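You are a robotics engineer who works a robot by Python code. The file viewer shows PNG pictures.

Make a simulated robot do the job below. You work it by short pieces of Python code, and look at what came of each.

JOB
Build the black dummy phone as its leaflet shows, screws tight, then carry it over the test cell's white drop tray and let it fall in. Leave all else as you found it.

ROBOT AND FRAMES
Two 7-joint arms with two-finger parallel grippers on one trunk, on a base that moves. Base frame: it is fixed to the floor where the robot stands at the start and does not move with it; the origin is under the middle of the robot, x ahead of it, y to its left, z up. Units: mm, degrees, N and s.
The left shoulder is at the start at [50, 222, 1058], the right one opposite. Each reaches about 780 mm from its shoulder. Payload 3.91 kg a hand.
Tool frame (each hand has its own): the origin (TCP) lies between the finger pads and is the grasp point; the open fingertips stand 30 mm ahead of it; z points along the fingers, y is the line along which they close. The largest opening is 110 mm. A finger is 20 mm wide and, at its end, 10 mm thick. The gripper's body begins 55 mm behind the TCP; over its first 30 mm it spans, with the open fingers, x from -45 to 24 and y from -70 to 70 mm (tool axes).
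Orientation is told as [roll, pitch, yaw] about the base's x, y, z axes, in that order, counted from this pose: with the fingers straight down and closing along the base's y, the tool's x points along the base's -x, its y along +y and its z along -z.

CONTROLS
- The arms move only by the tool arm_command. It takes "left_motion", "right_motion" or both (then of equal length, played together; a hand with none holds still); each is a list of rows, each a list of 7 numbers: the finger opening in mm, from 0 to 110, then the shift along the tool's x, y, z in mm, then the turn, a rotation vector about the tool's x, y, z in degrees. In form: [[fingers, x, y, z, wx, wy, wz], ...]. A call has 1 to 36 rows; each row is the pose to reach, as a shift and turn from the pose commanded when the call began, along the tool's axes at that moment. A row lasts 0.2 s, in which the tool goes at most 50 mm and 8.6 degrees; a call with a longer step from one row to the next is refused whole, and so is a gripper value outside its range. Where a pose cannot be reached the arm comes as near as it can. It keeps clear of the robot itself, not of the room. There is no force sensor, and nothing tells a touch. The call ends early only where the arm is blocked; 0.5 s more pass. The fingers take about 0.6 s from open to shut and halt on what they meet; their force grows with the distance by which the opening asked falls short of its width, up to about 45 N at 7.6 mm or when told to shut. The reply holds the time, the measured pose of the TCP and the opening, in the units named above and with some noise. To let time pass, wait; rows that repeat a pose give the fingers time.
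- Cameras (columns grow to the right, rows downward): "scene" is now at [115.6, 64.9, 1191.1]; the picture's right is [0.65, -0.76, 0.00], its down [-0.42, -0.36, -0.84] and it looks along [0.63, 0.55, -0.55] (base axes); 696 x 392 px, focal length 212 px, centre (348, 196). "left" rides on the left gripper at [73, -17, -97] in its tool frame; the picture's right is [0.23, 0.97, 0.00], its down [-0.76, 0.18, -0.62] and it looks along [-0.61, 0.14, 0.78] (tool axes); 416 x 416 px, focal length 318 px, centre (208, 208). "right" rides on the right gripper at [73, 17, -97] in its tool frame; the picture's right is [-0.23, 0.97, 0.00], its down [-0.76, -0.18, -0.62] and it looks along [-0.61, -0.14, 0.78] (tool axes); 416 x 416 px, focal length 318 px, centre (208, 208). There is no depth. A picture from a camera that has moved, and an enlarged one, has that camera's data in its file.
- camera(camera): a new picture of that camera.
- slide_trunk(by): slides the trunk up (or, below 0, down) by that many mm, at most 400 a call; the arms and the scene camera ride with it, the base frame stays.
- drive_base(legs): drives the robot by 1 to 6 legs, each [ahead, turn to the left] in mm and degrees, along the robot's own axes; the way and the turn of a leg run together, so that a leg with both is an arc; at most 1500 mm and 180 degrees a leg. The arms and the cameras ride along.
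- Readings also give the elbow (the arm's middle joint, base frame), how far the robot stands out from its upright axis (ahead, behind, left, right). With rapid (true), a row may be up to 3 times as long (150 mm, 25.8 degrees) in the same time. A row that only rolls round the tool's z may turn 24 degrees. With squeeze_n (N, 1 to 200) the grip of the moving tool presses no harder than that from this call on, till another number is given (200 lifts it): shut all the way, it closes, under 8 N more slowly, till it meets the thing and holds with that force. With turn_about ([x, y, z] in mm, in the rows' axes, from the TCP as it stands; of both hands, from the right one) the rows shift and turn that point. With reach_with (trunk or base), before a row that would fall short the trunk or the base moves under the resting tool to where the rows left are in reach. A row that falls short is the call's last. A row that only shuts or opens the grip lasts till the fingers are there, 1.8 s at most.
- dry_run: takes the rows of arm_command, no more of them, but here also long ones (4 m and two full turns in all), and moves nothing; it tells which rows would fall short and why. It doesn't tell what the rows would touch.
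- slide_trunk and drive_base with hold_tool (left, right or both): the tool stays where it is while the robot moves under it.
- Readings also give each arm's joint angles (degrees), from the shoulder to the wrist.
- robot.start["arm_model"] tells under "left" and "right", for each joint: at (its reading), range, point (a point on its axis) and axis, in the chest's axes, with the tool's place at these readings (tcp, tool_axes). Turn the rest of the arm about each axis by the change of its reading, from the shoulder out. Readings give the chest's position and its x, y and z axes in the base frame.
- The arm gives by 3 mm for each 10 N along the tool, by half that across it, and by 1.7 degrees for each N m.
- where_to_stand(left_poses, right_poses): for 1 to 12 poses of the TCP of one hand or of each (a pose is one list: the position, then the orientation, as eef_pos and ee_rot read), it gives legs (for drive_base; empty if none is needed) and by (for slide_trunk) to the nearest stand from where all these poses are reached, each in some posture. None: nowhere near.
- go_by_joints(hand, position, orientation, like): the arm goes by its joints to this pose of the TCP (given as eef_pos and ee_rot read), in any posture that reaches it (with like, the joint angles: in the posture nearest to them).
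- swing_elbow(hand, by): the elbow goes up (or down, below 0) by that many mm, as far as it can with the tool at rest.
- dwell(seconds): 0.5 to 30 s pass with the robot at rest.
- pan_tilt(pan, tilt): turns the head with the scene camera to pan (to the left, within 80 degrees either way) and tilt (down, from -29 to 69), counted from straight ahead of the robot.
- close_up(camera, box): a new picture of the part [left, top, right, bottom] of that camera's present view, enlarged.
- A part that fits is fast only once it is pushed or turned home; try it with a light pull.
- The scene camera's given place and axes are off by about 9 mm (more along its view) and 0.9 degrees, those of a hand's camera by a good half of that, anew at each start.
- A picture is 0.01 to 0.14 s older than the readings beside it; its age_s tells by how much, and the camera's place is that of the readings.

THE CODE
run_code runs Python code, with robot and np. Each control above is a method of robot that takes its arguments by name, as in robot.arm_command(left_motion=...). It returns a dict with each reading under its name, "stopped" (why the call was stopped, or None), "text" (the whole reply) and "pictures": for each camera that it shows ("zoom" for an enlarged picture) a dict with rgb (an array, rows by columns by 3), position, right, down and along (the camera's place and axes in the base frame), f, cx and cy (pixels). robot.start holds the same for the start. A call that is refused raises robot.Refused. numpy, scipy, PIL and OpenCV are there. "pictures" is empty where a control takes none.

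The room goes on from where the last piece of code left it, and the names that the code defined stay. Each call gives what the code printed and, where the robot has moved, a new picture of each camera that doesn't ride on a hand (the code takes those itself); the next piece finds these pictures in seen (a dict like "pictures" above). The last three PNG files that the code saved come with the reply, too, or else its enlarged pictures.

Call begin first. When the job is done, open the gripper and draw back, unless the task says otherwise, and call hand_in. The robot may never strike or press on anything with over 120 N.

Request:
begin()

```text
The code runs in /workdir/runs/start0.
clock: 0.0
left_eef_pos: [258.8, 308.7, 1050.1]
left_ee_rot: [0.0, -0.1, -0.1]
left_opening: 110.2
left_joint angles: [10.5, 113.1, 21.7, 128.4, -51.5, 99.0, -136.1]
left_elbow: [44.9, 494.5, 1182.7]
right_eef_pos: [278.0, 34.6, 1071.0]
right_ee_rot: [0.0, 0.0, 0.0]
right_opening: 110.2
right_joint angles: [117.9, 8.3, -76.2, 102.3, -58.7, 99.8, -79.8]
right_elbow: [310.9, -247.1, 1202.2]
trunk travel left (down, up): [-300.0, 182.0]
robot x, y, heading: [3.7, 2.0, 0.1]
stands out: [376.0, 293.0, 566.0, 301.0]
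chest position: [0.4, -0.2, 1058.1]
chest axes: [[1.0, 0.0, 0.0], [0.0, 1.0, 0.0], [0.0, 0.0, 1.0]]
head pan, tilt: [40.7, 33.2]
at 0 s; pictures: scene
```

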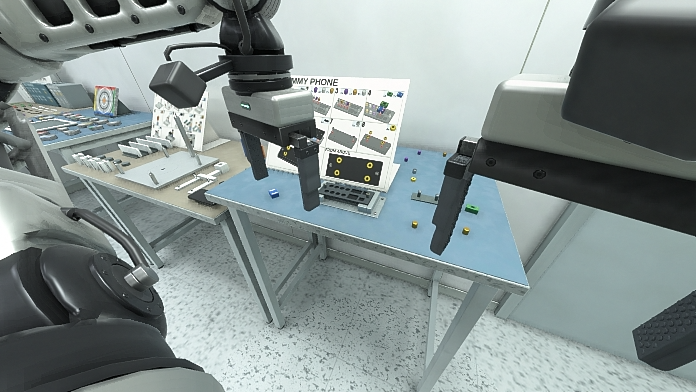

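```python
from PIL import Image
import json
print(robot.start.keys())
print(json.dumps(robot.start["arm_model"], default=str)[:3000])
def save(p,name,scale=1):
    im=Image.fromarray(p['rgb'])
    if scale!=1: im=im.resize((int(im.width*scale),int(im.height*scale)),Image.LANCZOS)
    im.save(name)
r=robot.camera(camera='left'); save(r['pictures']['left'],'l.png',2)
r=robot.camera(camera='right'); save(r['pictures']['right'],'r.png',2)
r=robot.close_up(camera='scene',box=[250,60,510,260]); print(r['text']); save(r['pictures']['zoom'],'z.png'); print(r['pictures']['zoom']['rgb'].shape, r['pictures']['zoom'].keys())
```

```text
dict_keys(['stopped', 'text', 'clock', 'left_eef_pos', 'left_ee_rot', 'left_opening', 'left_joint angles', 'left_elbow', 'right_eef_pos', 'right_ee_rot', 'right_opening', 'right_joint angles', 'right_elbow', 'trunk travel left (down, up)', 'robot x, y, heading', 'stands out', 'chest position', 'chest axes', 'head pan, tilt', 'pictures', 'arm_model'])
{"left": {"at": [10.52, 113.08, 21.7, 128.4, -51.48, 98.95, -136.11], "range": [[-66.0, 170.0], [-23.0, 147.0], [-147.0, 147.0], [2.0, 144.0], [-164.0, 164.0], [-115.0, 115.0], [-172.0, 172.0]], "point": [[50.0, 157.8, 0.0], [50.0, 222.2, 0.0], [43.6, 304.4, 34.4], [45.7, 493.1, 124.8], [120.8, 442.6, 151.4], [260.2, 308.5, 181.9], [260.1, 308.4, 126.9]], "axis": [[0.0, -1.0, 0.0], [0.9832, 0.0, 0.1826], [0.0716, -0.92, -0.3854], [0.5196, 0.3642, -0.7729], [-0.7117, 0.6851, -0.1556], [0.6935, 0.7204, -0.0002], [0.0001, 0.0001, 1.0]], "slides": [false, false, false, false, false, false, false], "tcp": [260.1, 308.4, -8.1], "tool_axes": [[-1.0, 0.0003, 0.0001], [0.0003, 1.0, -0.0001], [-0.0001, -0.0001, -1.0]]}, "right": {"at": [117.92, 8.26, -76.2, 102.29, -58.72, 99.84, -79.76], "range": [[-66.0, 170.0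], [-23.0, 147.0], [-147.0, 147.0], [2.0, 144.0], [-164.0, 164.0], [-115.0, 115.0], [-172.0, 172.0]], "point": [[50.0, -157.8, 0.0], [50.0, -222.2, 0.0], [128.1, -235.1, 41.4], [310.5, -245.8, 143.4], [311.5, -155.1, 169.4], [277.2, 34.8, 202.9], [277.2, 34.8, 147.9]], "axis": [[0.0, -1.0, 0.0], [0.4683, 0.0, -0.8836], [0.8744, -0.1436, 0.4634], [-0.485, -0.2361, 0.842], [-0.1749, 0.9696, 0.1711], [-0.9841, -0.1776, 0.0001], [-0.0001, 0.0002, -1.0]], "slides": [false, false, false, false, false, false, false], "tcp": [277.2, 34.8, 12.9], "tool_axes": [[-1.0, 0.0002, 0.0001], [0.0002, 1.0, 0.0002], [-0.0001, 0.0002, -1.0]]}}
1.96 times; it has an f, cx and cy of its own
(392, 696, 3) dict_keys(['position', 'right', 'down', 'along', 'f', 'cx', 'cy', 'age_s', 'rgb'])
at 0 s; pictures: l.png, r.png, z.png
```

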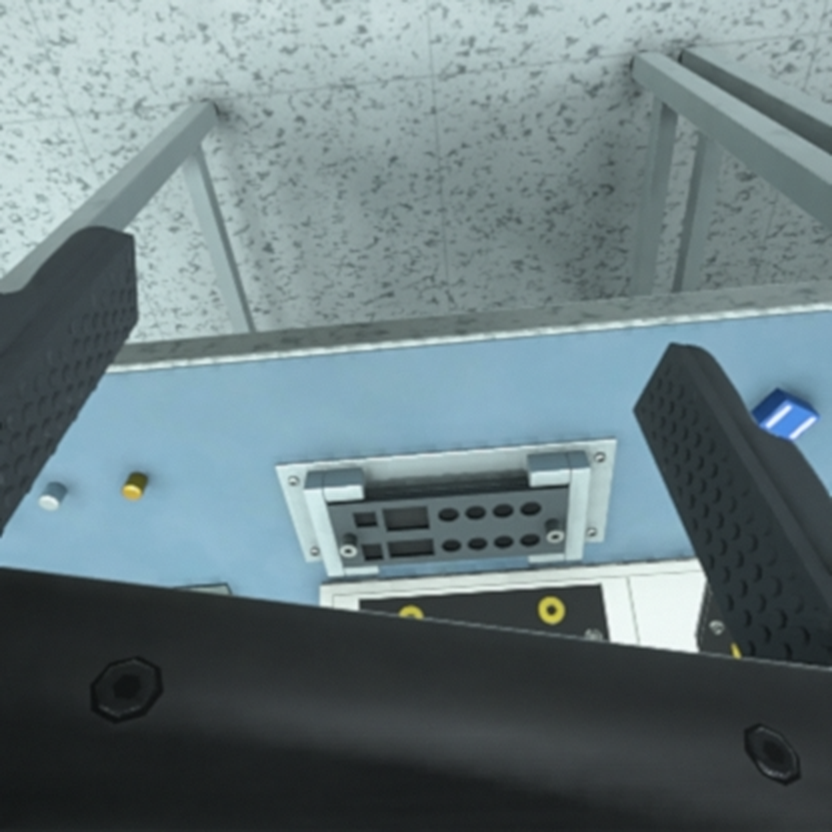

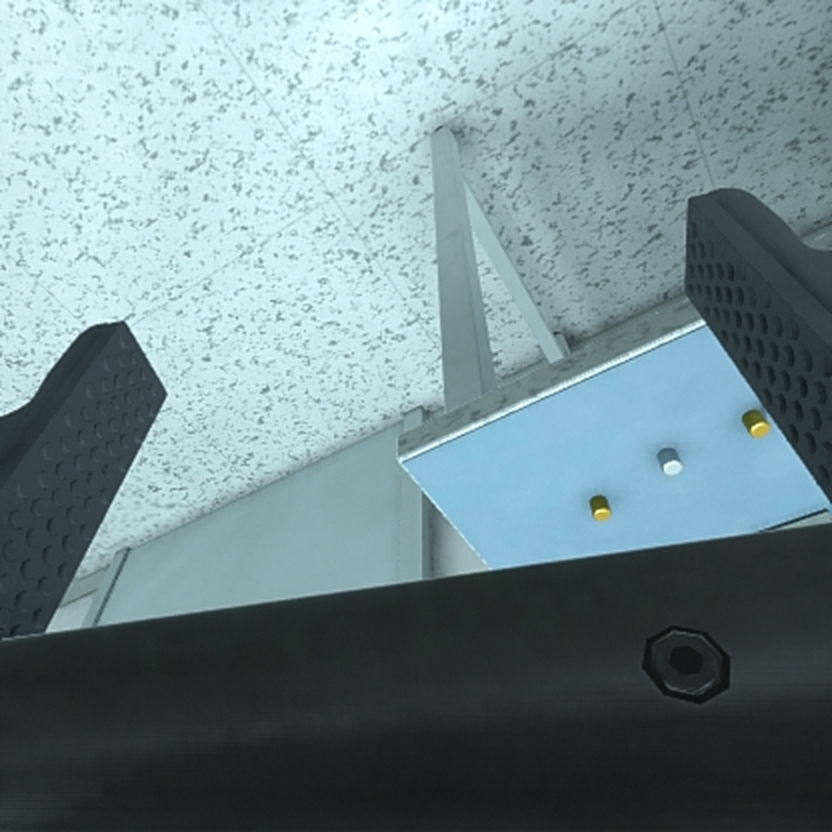

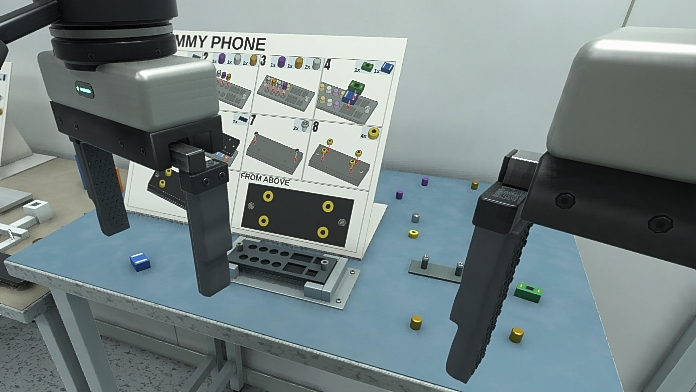

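```python
from scipy.spatial.transform import Rotation as Rot
import cv2
R0=np.diag([-1.,1,-1])
def RM(rpy): return Rot.from_euler('xyz',rpy,degrees=True).as_matrix()@R0
def RPY(R): return Rot.from_matrix(R@R0.T).as_euler('xyz',degrees=True)
S={}
def upd(r):
    for k,v in r.items():
        if k not in('pictures','text'): S[k]=v
    if r.get('stopped'): print('STOPPED',r['stopped'])
    return r
upd(robot.start)
def tile(ims,name,cols=2):
    h=max(i.shape[0] for i in ims); w=max(i.shape[1] for i in ims)
    rows=(len(ims)+cols-1)//cols
    o=np.zeros((h*rows,w*cols,3),np.uint8)
    for k,i in enumerate(ims): o[(k//cols)*h:(k//cols)*h+i.shape[0],(k%cols)*w:(k%cols)*w+i.shape[1]]=i
    Image.fromarray(o).save(name)
ims=[]
for pan,tilt in [(80,15),(40,10),(0,15),(-40,15),(-80,15),(-60,40)]:
    r=upd(robot.pan_tilt(pan=pan,tilt=tilt))
    print(r['pictures'].keys())
    p=robot.camera(camera='scene')['pictures']['scene']
    ims.append(p['rgb'])
tile(ims,'t.png')
print(r['text'])
```

```text
dict_keys([])
dict_keys([])
dict_keys([])
dict_keys([])
dict_keys([])
dict_keys([])
clock: 8.6
left_eef_pos: [258.8, 308.7, 1050.1]
left_ee_rot: [0.0, -0.1, -0.1]
left_opening: 110.2
left_joint angles: [10.5, 113.1, 21.7, 128.4, -51.5, 98.9, -136.1]
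left_elbow: [44.9, 494.5, 1182.7]
right_eef_pos: [278.0, 34.6, 1071.0]
right_ee_rot: [0.0, 0.0, 0.0]
right_opening: 110.2
right_joint angles: [117.9, 8.3, -76.2, 102.3, -58.7, 99.8, -79.8]
right_elbow: [310.9, -247.1, 1202.2]
trunk travel left (down, up): [-300.0, 182.0]
robot x, y, heading: [3.7, 2.0, 0.1]
stands out: [376.0, 293.0, 566.0, 301.0]
chest position: [0.4, -0.2, 1058.1]
chest axes: [[1.0, 0.0, 0.0], [0.0, 1.0, 0.0], [0.0, 0.0, 1.0]]
head pan, tilt: [-59.9, 40.1]
at 9 s; pictures: scene, t.png
```

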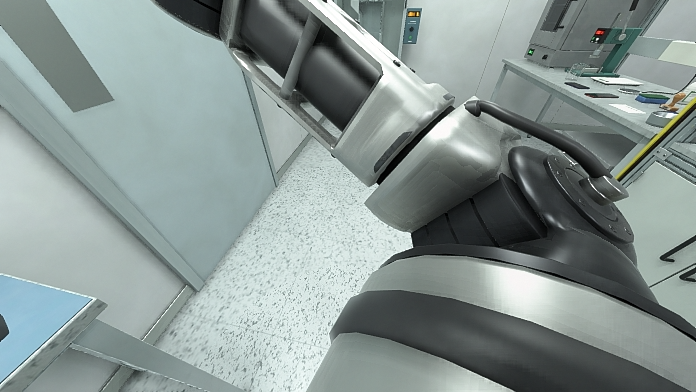

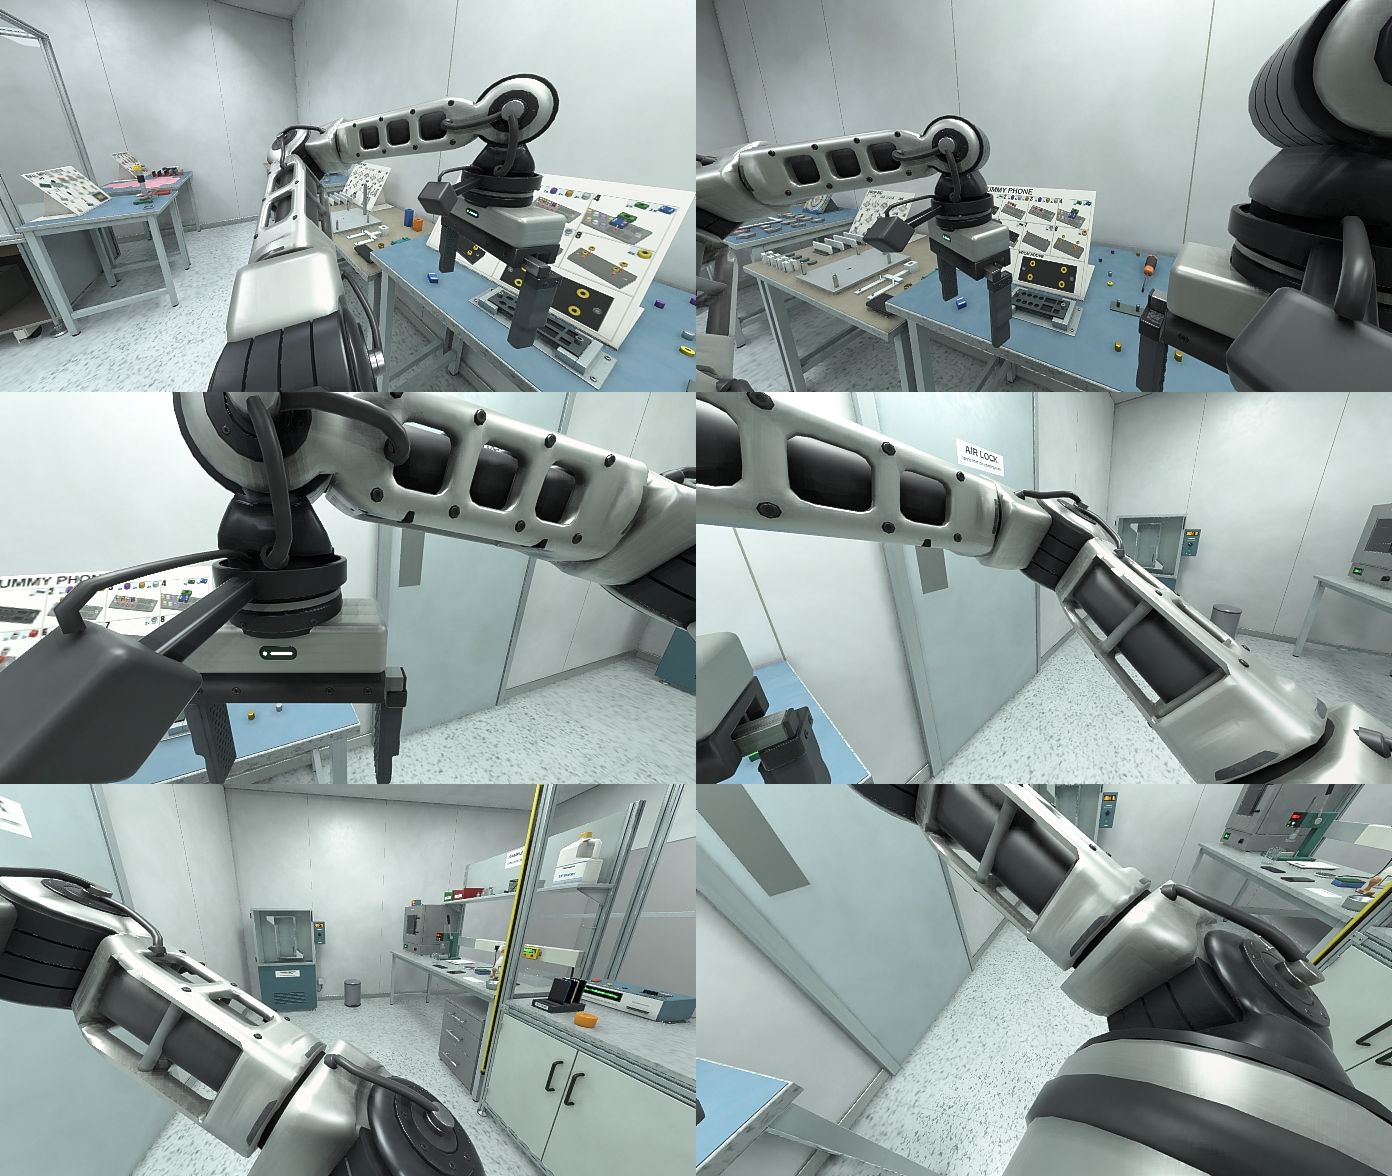

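```python
def pose(h): return np.array(S[h+'_eef_pos'],float), RM(S[h+'_ee_rot'])
G={'left':110,'right':110}
def mkrows(h,p1,R1=None,g=None,step=40,astep=8,hold=0,start=None):
    p0,Ra=pose(h) if start is None else start
    if R1 is None: R1=Ra
    R1=np.array(R1,float)
    if R1.shape==(3,): R1=RM(R1)
    if p1 is None: p1=p0
    d=Ra.T@(np.array(p1,float)-p0); w=Rot.from_matrix(Ra.T@R1).as_rotvec(degrees=True)
    n=int(max(1,np.ceil(np.linalg.norm(d)/step),np.ceil(np.linalg.norm(w)/astep)))
    if g is None: g=G[h]
    rows=[[float(g),*(d*k/n).tolist(),*(w*k/n).tolist()] for k in range(1,n+1)]
    return rows+[rows[-1]]*hold
def mv(h,p1,R1=None,g=None,step=40,astep=8,hold=0,v=True,**kw):
    if g is not None: G[h]=g
    for it in range(6):
        rows=mkrows(h,p1,R1,g,step,astep,hold)
        r=upd(robot.arm_command(**{h+'_motion':rows[:36]},**kw))
        if len(rows)<=36 or r.get('stopped'): break
    if v: print(h,S[h+'_eef_pos'],S[h+'_ee_rot'],S[h+'_opening'])
    return r
def dry(h,p1,R1=None):
    r=robot.dry_run(**{h+'_motion':mkrows(h,p1,R1,step=100,astep=20)}); print(r['text']); return r
def cam(c): return robot.camera(camera=c)['pictures'][c]
def zoom(c,box): return robot.close_up(camera=c,box=[float(b) for b in box])['pictures']['zoom']
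def ray(p,u,v):
    d=np.array(p['along'])+np.array(p['right'])*(u-p['cx'])/p['f']+np.array(p['down'])*(v-p['cy'])/p['f']
    return np.array(p['position'],float),d/np.linalg.norm(d)
def onz(p,u,v,z):
    o,d=ray(p,u,v); return o+d*(z-o[2])/d[2]
def proj(p,X):
    d=np.array(X,float)-np.array(p['position']); z=d@np.array(p['along'])
    return np.array([p['cx']+p['f']*(d@np.array(p['right']))/z,p['cy']+p['f']*(d@np.array(p['down']))/z]).T
def tri(obs):
    A=np.zeros((3,3));b=np.zeros(3);rs=[ray(*o) for o in obs]
    for o,d in rs:
        M=np.eye(3)-np.outer(d,d);A+=M;b+=M@o
    X=np.linalg.solve(A,b)
    return X,[round(float(np.linalg.norm(np.cross(X-o,d))),2) for o,d in rs]
np.set_printoptions(precision=2,suppress=True)
dry('right',[220,-280,1071]); dry('left',[130,520,1050])
mv('right',[220,-280,1071],[0,0,0])
r=mv('left',[130,520,1050],[0,0,0]); print(r['text'])
upd(robot.pan_tilt(pan=33,tilt=30))
```

```text
every row is in reach
left hand would fall short: row 3 (row 3: joint 6, 7 at its end (1 is at the shoulder); short by 63.0 mm and 0.0 degrees; another posture of the arm reaches the last pose; with reach_with the robot looks for a place from which the rows are in reach)
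right [220.5, -279.4, 1068.8] [0.1, 0.1, 0.0] 110.2
left [166.2, 464.9, 1050.0] [-0.1, -0.1, -0.1] 110.2
clock: 12.7
left_eef_pos: [166.2, 464.9, 1050.0]
left_ee_rot: [-0.1, -0.1, -0.1]
left_opening: 110.2
left_joint angles: [75.5, 122.8, -42.5, 120.7, -63.1, 115.0, -172.8]
left_elbow: [-91.1, 480.0, 1109.0]
left hand out of reach, approached as far as the arm can: row 6 (row 6: joint 6, 7 at its end (1 is at the shoulder); short by 28.0 mm and 0.0 degrees)
right_eef_pos: [220.6, -279.2, 1069.0]
right_ee_rot: [0.0, 0.0, 0.0]
right_opening: 110.2
right_joint angles: [137.5, 76.9, -87.5, 133.2, -45.5, 115.5, -112.9]
right_elbow: [107.4, -505.6, 1123.4]
left joints allow a turn about the tool's z of: [0.0, -360.0]
trunk travel left (down, up): [-300.0, 182.0]
robot x, y, heading: [3.7, 2.0, 0.1]
stands out: [293.0, 293.0, 544.0, 569.0]
chest position: [0.4, -0.3, 1058.2]
chest axes: [[1.0, 0.0, 0.0], [0.0, 1.0, 0.0001], [0.0, -0.0001, 1.0]]
head pan, tilt: [-59.9, 40.1]
at 15 s; pictures: scene
```

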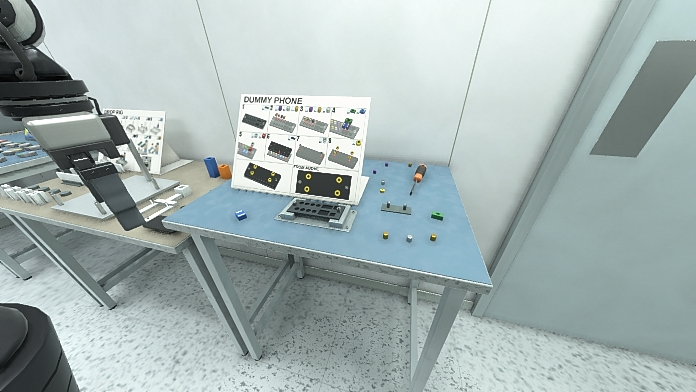

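```python
P0=seen['scene']
save(zoom('scene',[220,88,380,205]),'a.png',2)
save(zoom('scene',[350,150,470,250]),'b.png',2)
save(zoom('scene',[220,180,370,240]),'c.png',2)
```

```text
at 15 s; pictures: a.png, b.png, c.png
```

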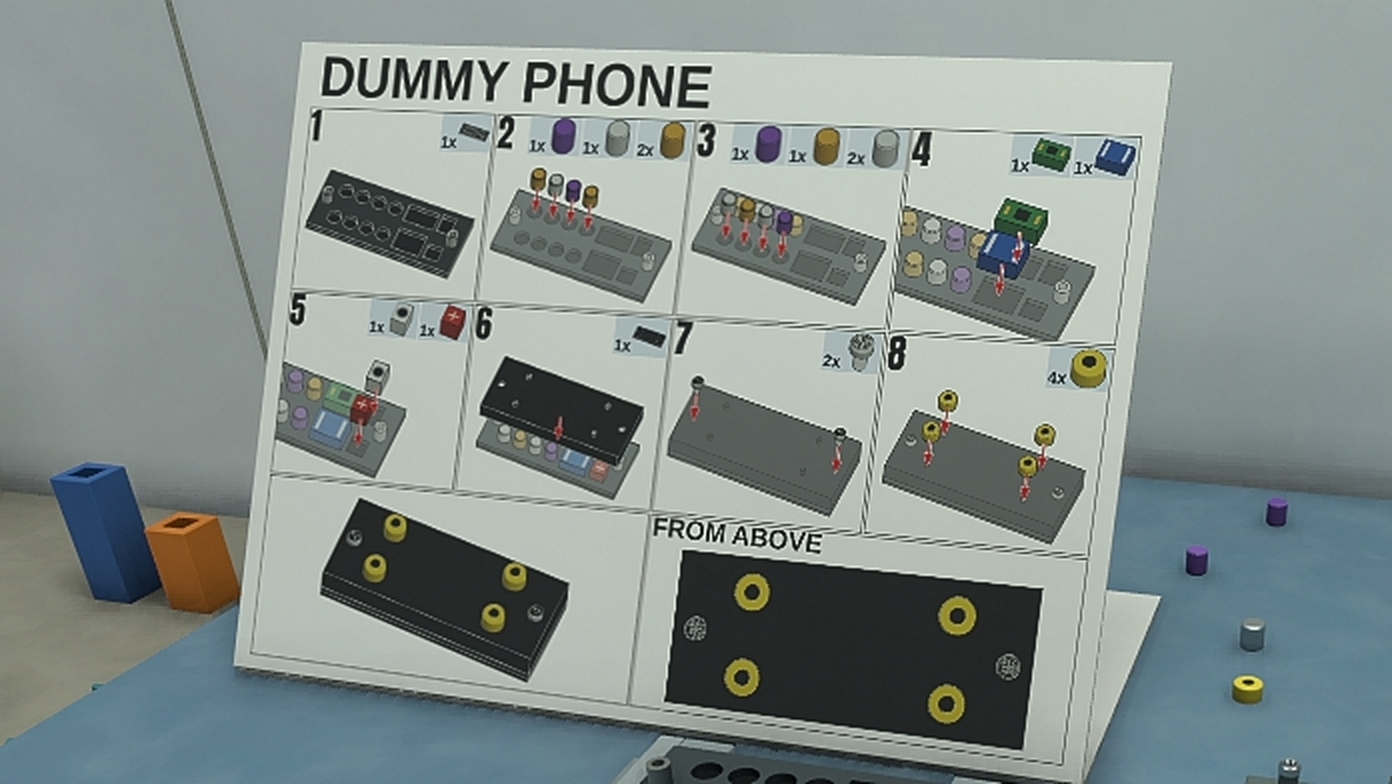

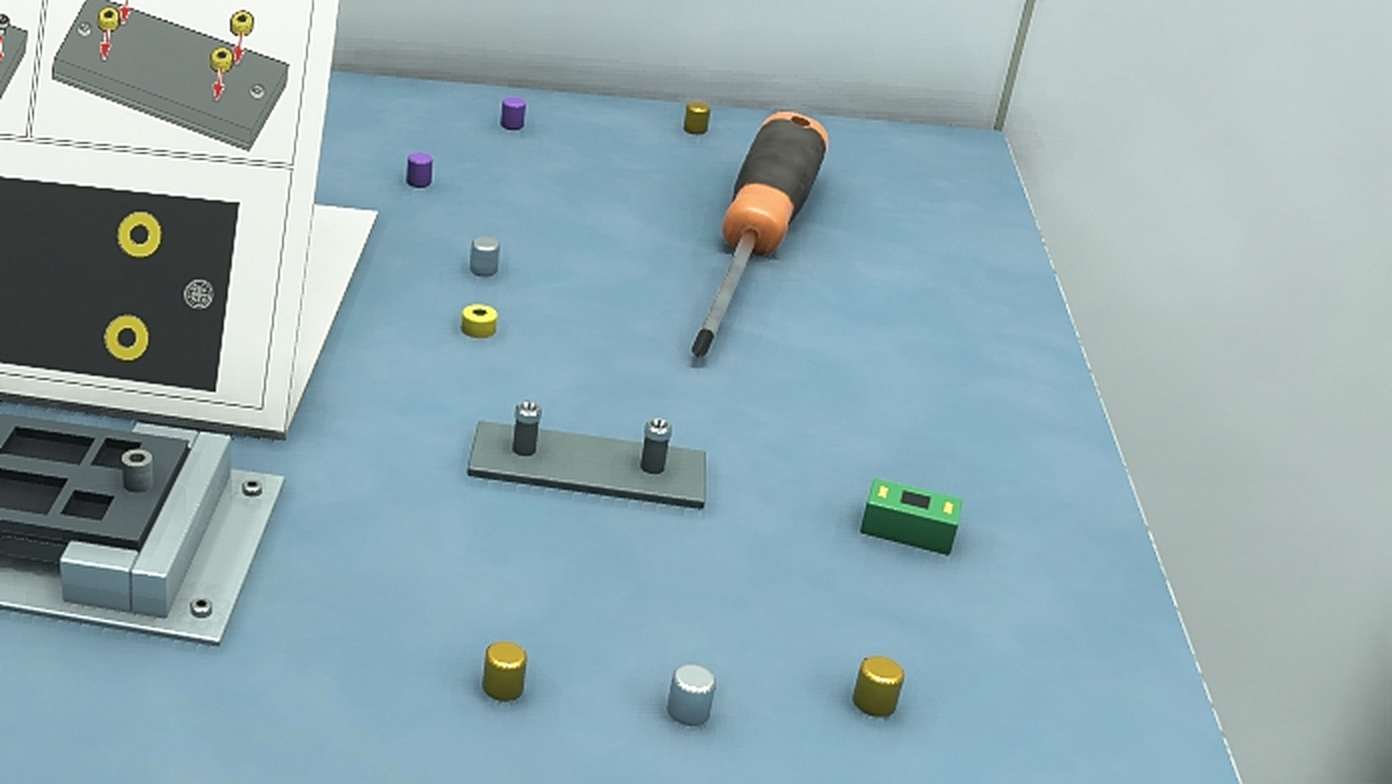

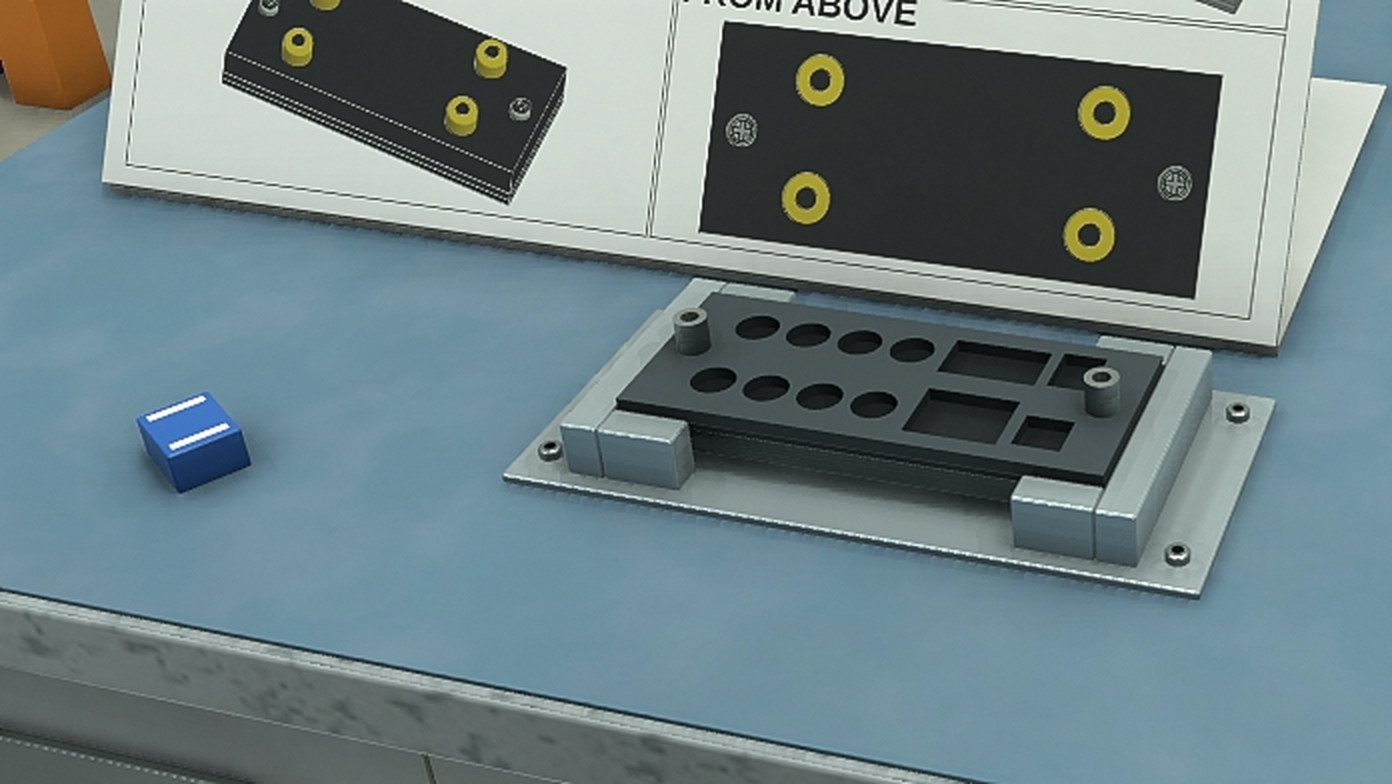

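```python
ims=[zoom('scene',b)['rgb'] for b in ([236,100,302,137],[294,102,368,143],[230,130,300,170],[290,132,366,172])]
for k in range(3): pass
save({'rgb':ims[0]},'a.png',2);save({'rgb':ims[1]},'b.png',2)
tile([cv2.resize(i,None,fx=1.5,fy=1.5,interpolation=cv2.INTER_CUBIC) for i in ims[2:]],'c.png',1)
```

```text
at 15 s; pictures: a.png, b.png, c.png
```

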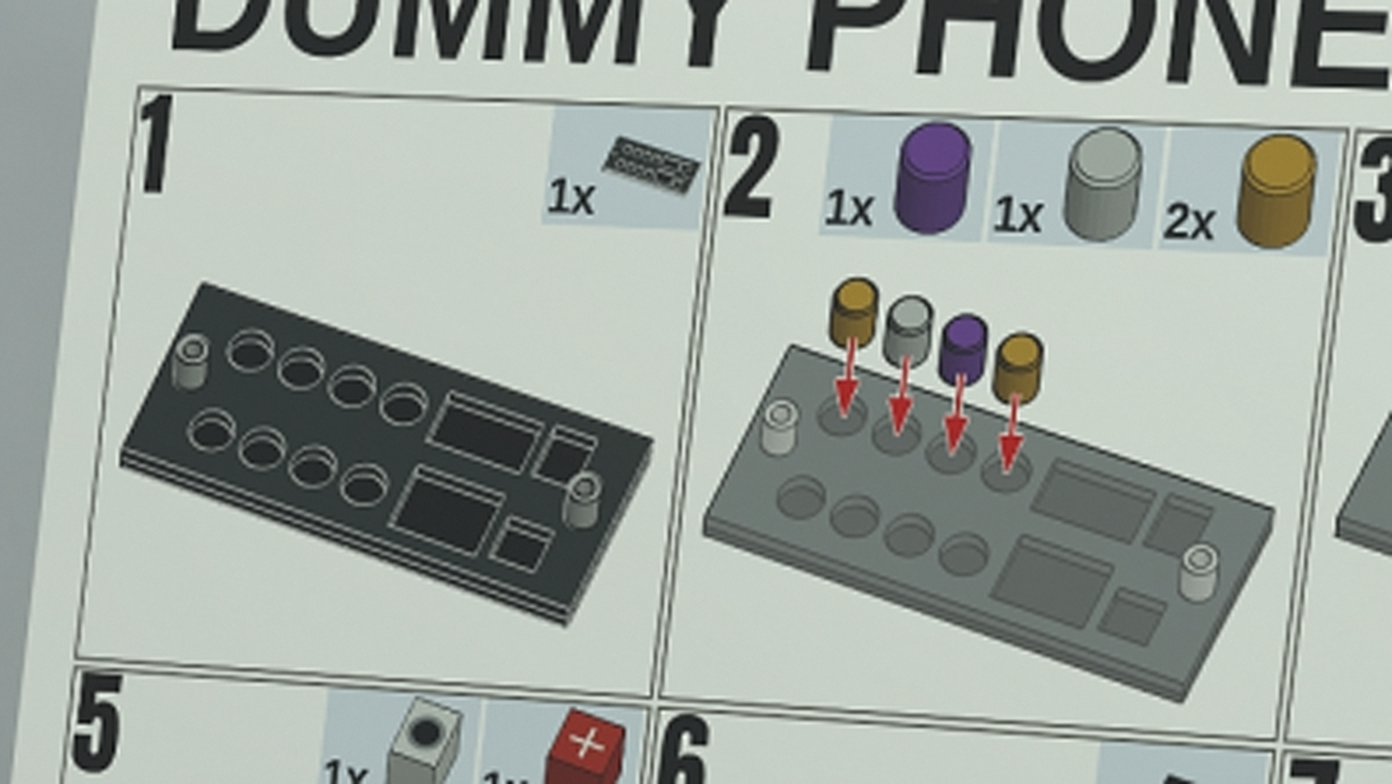

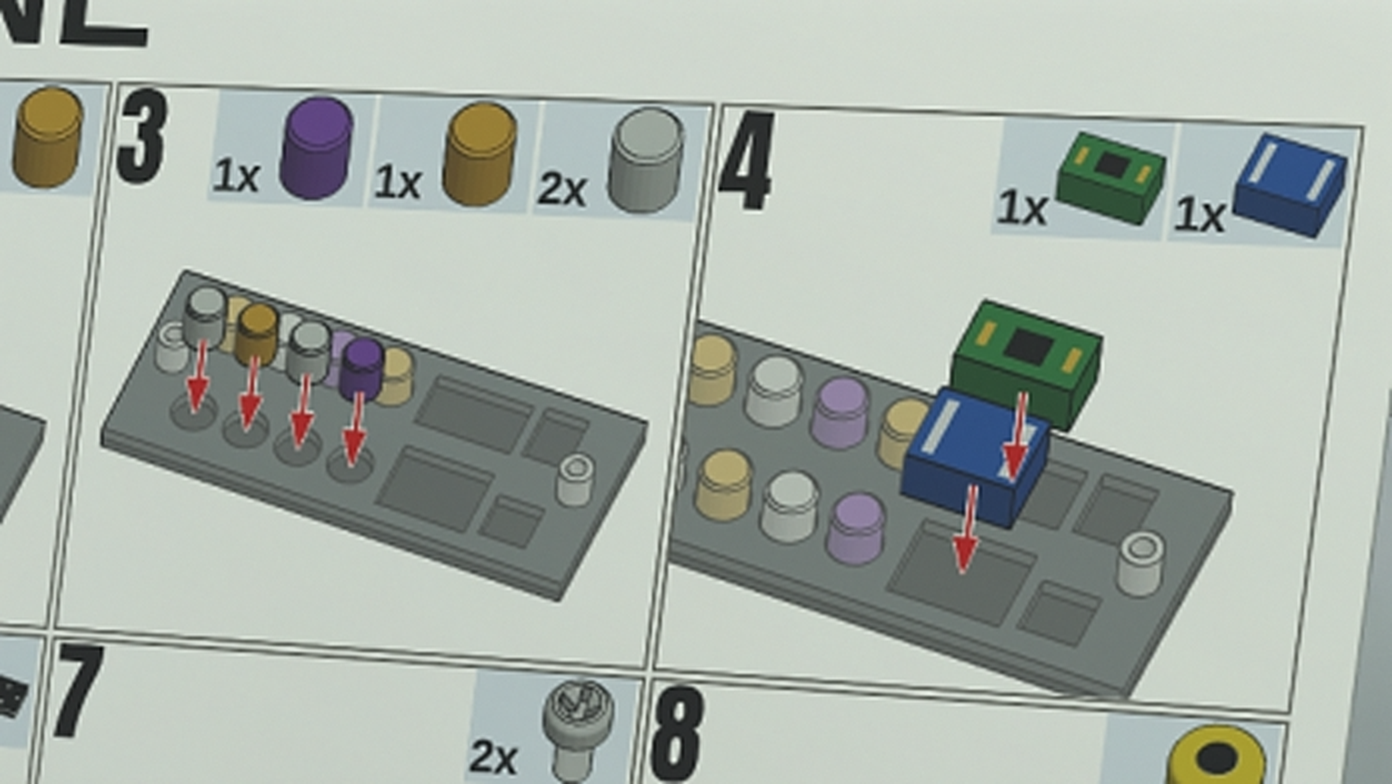

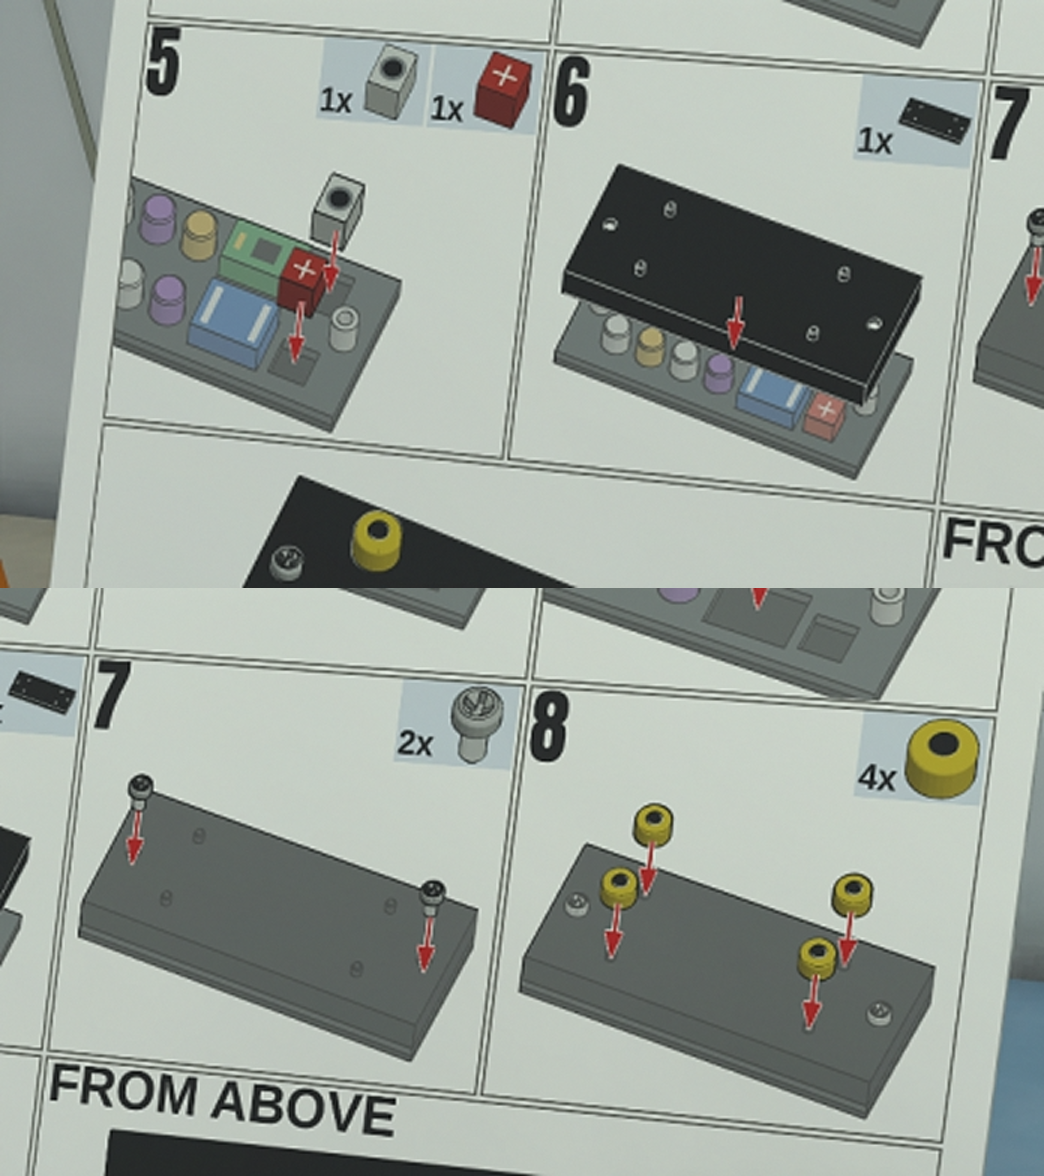

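```python
Zb=zoom('scene',[350,150,470,250]); Zc=zoom('scene',[220,180,370,240]); Za=zoom('scene',[220,88,380,205])
r=upd(robot.slide_trunk(by=175)); 
upd(robot.pan_tilt(pan=33,tilt=40))
P1=cam('scene'); print(P1['position'],P0['position'])
Z1=zoom('scene',[200,100,500,270]); save(Z1,'a.png',2)
```

```text
[ 119.5   51.7 1352.6] [ 125.1   55.4 1197. ]
at 19 s; pictures: scene, a.png
```

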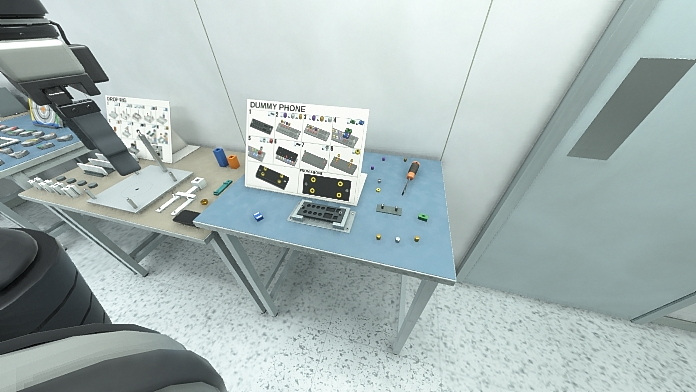

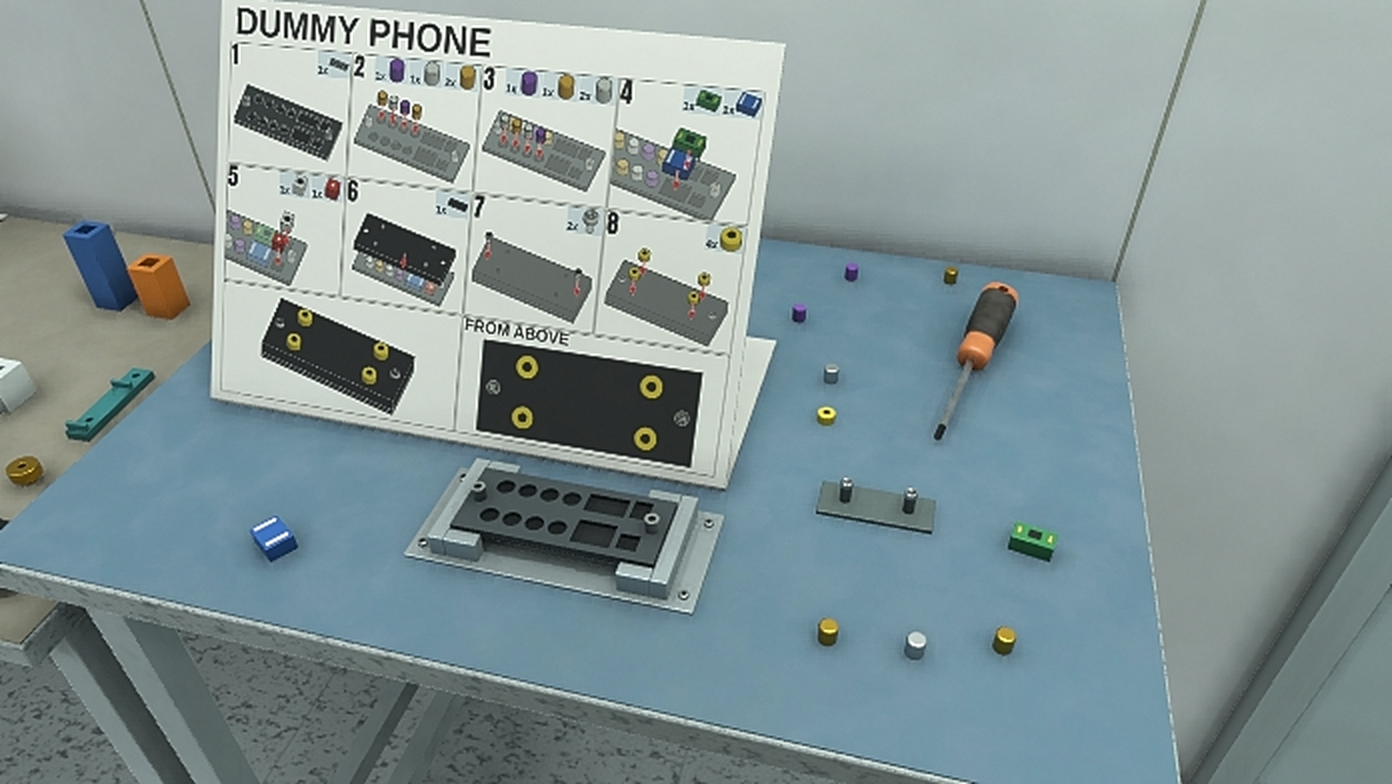

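```python
def h2(p,u,v): return (p,u/2,v/2)
for n,a,b in [('gold',h2(Zb,505,656),h2(Z1,828,627)),('gold2',h2(Zb,880,670),h2(Z1,1005,635)),('farcorner',h2(Zb,1000,131),h2(Z1,1115,281)),('plate',h2(Zc,1199,597),h2(Z1,692,613)),('plateL',h2(Zc,504,479),h2(Z1,405,554)),('leafTR',h2(Za,1172,62),h2(Z1,786,44)),('leafBR',h2(Zc,1277,350),h2(Z1,724,486)),('leafBL',h2(Zc,104,182),h2(Z1,211,398)),('leafback',h2(Zc,1385,86),h2(Z1,776,341)),('bossL',h2(Zc,690,317),h2(Z1,479,487)),('bossR',h2(Zc,1101,377),h2(Z1,652,519)),('purple',h2(Zb,513,102),h2(Z1,852,267))]:
    print(n,*tri([a,b]))
print('leafTL',tri([h2(Za,303,42),(P1,247,99)]))
print('corner',tri([(P0,492,286),(P1,456,280)]),tri([(P0,163,221),(P1,194,221)]))
```

```text
gold [498.18 193.05 872.08] [0.08, 0.08]
gold2 [551.1   97.76 873.41] [0.58, 0.58]
farcorner [1031.62  154.17  867.58] [0.72, 0.72]
plate [472.   277.4  856.91] [0.2, 0.2]
plateL [404.52 470.32 860.59] [1.34, 1.34]
leafTR [ 709.42  358.3  1140.06] [0.24, 0.24]
leafBR [587.79 322.94 857.54] [0.4, 0.4]
leafBL [436.83 717.75 872.07] [0.73, 0.73]
leafback [761.53 376.64 869.57] [0.18, 0.18]
bossL [455.91 441.89 898.11] [1.03, 1.03]
bossR [497.18 325.8  895.96] [0.51, 0.51]
purple [890.36 366.94 884.36] [0.04, 0.04]
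leafTL (array([ 577.9 ,  764.83, 1139.26]), [0.51, 0.51])
corner (array([496.56, -28.06, 847.63]), [1.58, 1.58]) (array([241.42, 717.28, 857.5 ]), [2.0, 2.0])
at 19 s; pictures: none, as the robot has not moved
```

```python
upd(robot.pan_tilt(pan=0,tilt=69)); P2=cam('scene'); save(P2,'a.png',2)
r=robot.where_to_stand(right_poses=[[890,367,905,0,0,20],[476,384,920,0,0,110]]); print(r['text'])
r=robot.where_to_stand(right_poses=[[890,367,905,0,-30,20]]); print(r['text'])
```

```text
legs: [[0.0, 53.1], [375.0, 0.0], [0.0, 6.9]]
by: -300.0
legs: [[0.0, 56.3], [270.4, 0.0], [0.0, 3.7]]
by: -100.0
at 20 s; pictures: scene, a.png
```

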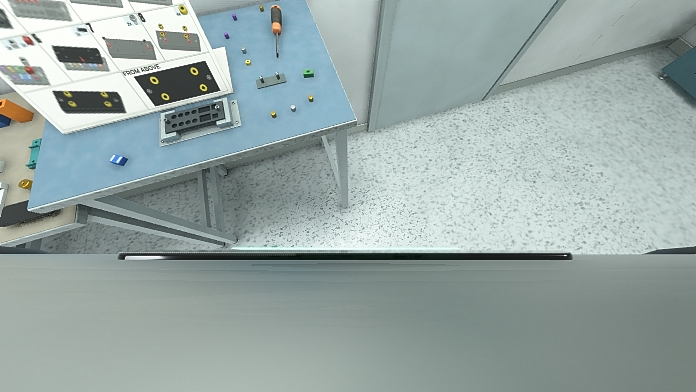

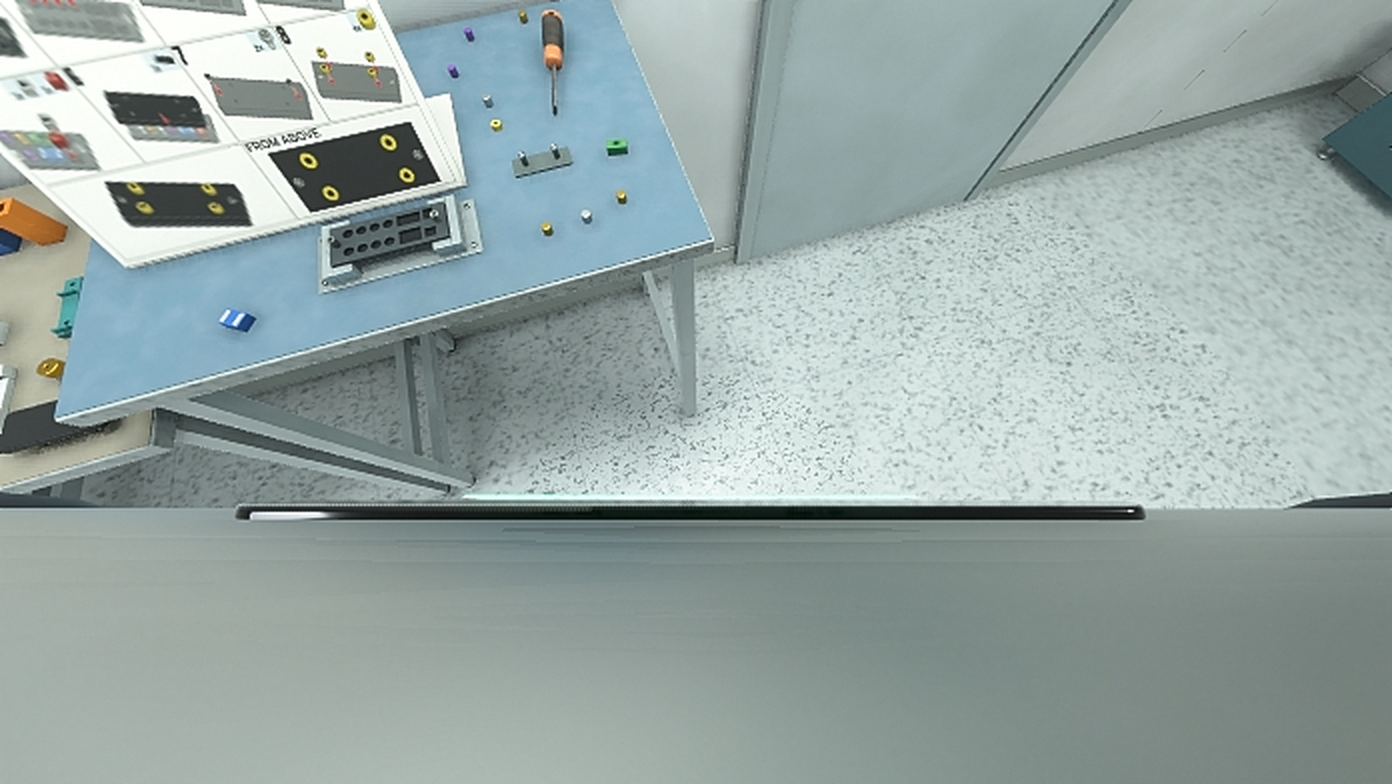

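```python
from scipy.optimize import least_squares
AM=robot.start['arm_model']
def chest(): return np.array(S['chest position'],float),np.array(S['chest axes'],float).T
def fk_c(h,q,pts=False):
    m=AM[h]; R=np.eye(3); t=np.zeros(3); P=[]
    for i in range(7):
        a=np.array(m['axis'][i]); p=np.array(m['point'][i]); P.append(R@p+t)
        Ri=Rot.from_rotvec(a/np.linalg.norm(a)*np.radians(q[i]-m['at'][i])).as_matrix()
        t=t+R@(p-Ri@p); R=R@Ri
    T=R@np.array(m['tcp'])+t; RR=R@np.array(m['tool_axes']).T
    return (T,RR,np.array(P)) if pts else (T,RR)
def fk(h,q,ch=None):
    c,Rc=chest() if ch is None else ch; T,R,P=fk_c(h,q,True); return c+Rc@T,Rc@R,P@Rc.T+c
def ik(h,p,R,q0,ch=None,w=0.02,marg=3):
    R=np.array(R,float)
    if R.shape==(3,): R=RM(R)
    rg=np.array(AM[h]['range']); lo=rg[:,0]+marg; hi=rg[:,1]-marg; q0=np.clip(q0,lo+.1,hi-.1)
    def f(q):
        T,RR,_=fk(h,q,ch); return np.r_[T-p,3*Rot.from_matrix(RR@R.T).as_rotvec(degrees=True),w*(q-q0)]
    s=least_squares(f,q0,bounds=(lo,hi),max_nfev=60); return s.x,np.linalg.norm(s.fun[:6])
for h in('left','right'):
    T,R,P=fk(h,S[h+'_joint angles']); print(T,S[h+'_eef_pos'],RPY(R),P[3],S[h+'_elbow'])
mv('right',[330,-260,1200],[0,0,0])
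dry('right',[330,-260,1200],[0,0,120]);dry('right',[330,-260,1200],[0,0,-120])
print(S['right_joint angles'])
```

```text
[ 164.98  465.27 1224.88] [165.4, 464.7, 1224.8] [0.   0.02 0.01] [ -91.22  480.54 1282.81] [-91.9, 479.6, 1285.0]
[ 219.35 -279.02 1243.74] [220.8, -279.4, 1243.4] [ 0.01 -0.09 -0.03] [ 105.46 -507.02 1297.72] [107.5, -505.6, 1298.4]
right [328.8, -256.7, 1199.0] [0.0, 0.3, 0.0] 110.2
right hand would fall short: row 4, 5, 6, 7 (row 4: joint 6, 7 at its end (1 is at the shoulder); short by 1.0 mm and 14.0 degrees; another posture of the arm reaches the last pose; with reach_with the robot looks for a place from which the rows are in reach)
every row is in reach
[125.6, 65.4, -97.8, 121.3, -64.1, 103.3, -122.0]
at 21 s; pictures: scene
```

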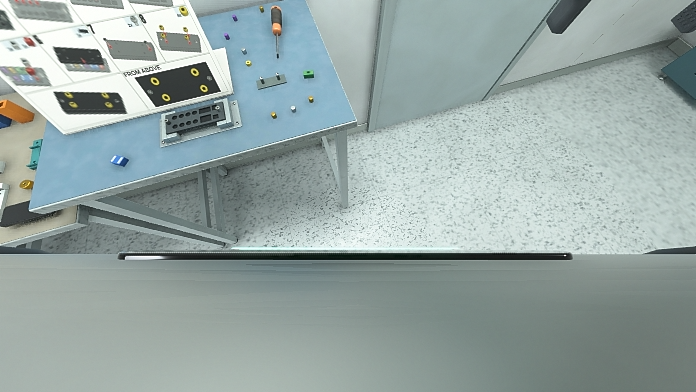

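```python
mv('right',[400,-260,1200],[0,0,-100],astep=8)
mv('right',[400,-260,1200],[0,0,-200],hold=2)
p=cam('right'); save(p,'a.png',2); PB=p
print(S['right_joint angles'])
```

```text
right [400.6, -264.4, 1202.3] [0.4, -0.1, -100.2] 110.2
right [398.6, -259.2, 1200.0] [-0.1, -0.2, 160.0] 110.2
[137.5, 53.9, -119.9, 105.9, -62.0, 93.0, 65.6]
at 27 s; pictures: scene, a.png
```

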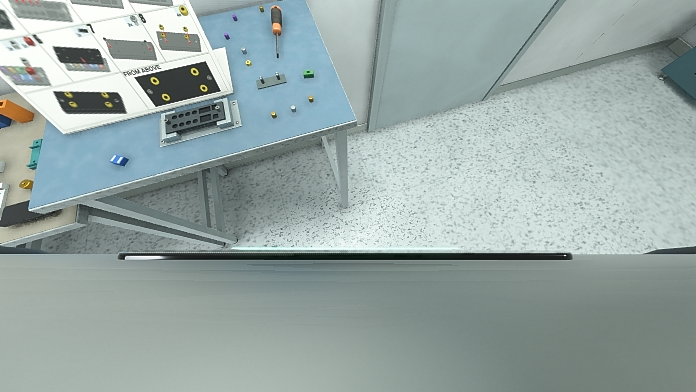

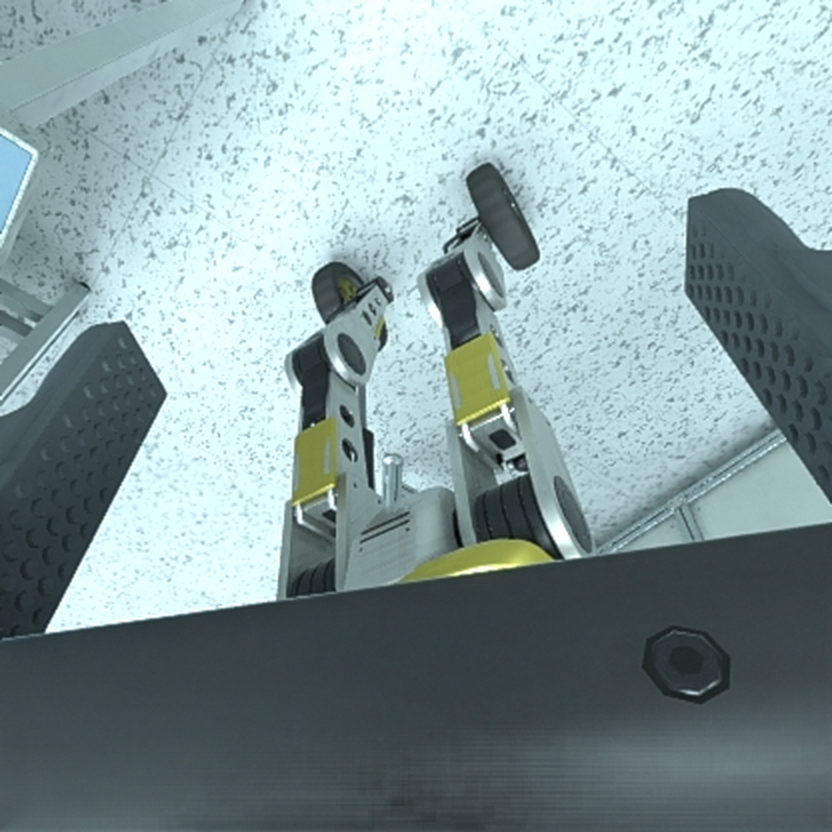

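```python
mv('right',[380,-300,1130],[0,-30,150],hold=2)
p=cam('right'); save(p,'a.png',2); PB2=p
print(S['right_joint angles'],S['stands out'])
im=p['rgb'].copy(); im=cv2.resize(im,None,fx=2,fy=2,interpolation=cv2.INTER_CUBIC)
for z in (400,600,860,1000):
    for x in (0,100,150,200,293):
        u,v=proj(p,[x,0,z])*2; cv2.circle(im,(int(u),int(v)),3,(255,0,0),-1); cv2.putText(im,f'{x},{z}',(int(u)+3,int(v)),0,0.35,(255,0,0))
Image.fromarray(im).save('a.png')
```

```text
right [380.7, -300.4, 1127.9] [-0.1, -30.0, 150.2] 110.2
[122.9, 57.8, -124.3, 91.7, -47.7, 100.1, 58.7] [519.0, 293.0, 544.0, 535.0]
at 29 s; pictures: scene, a.png
```

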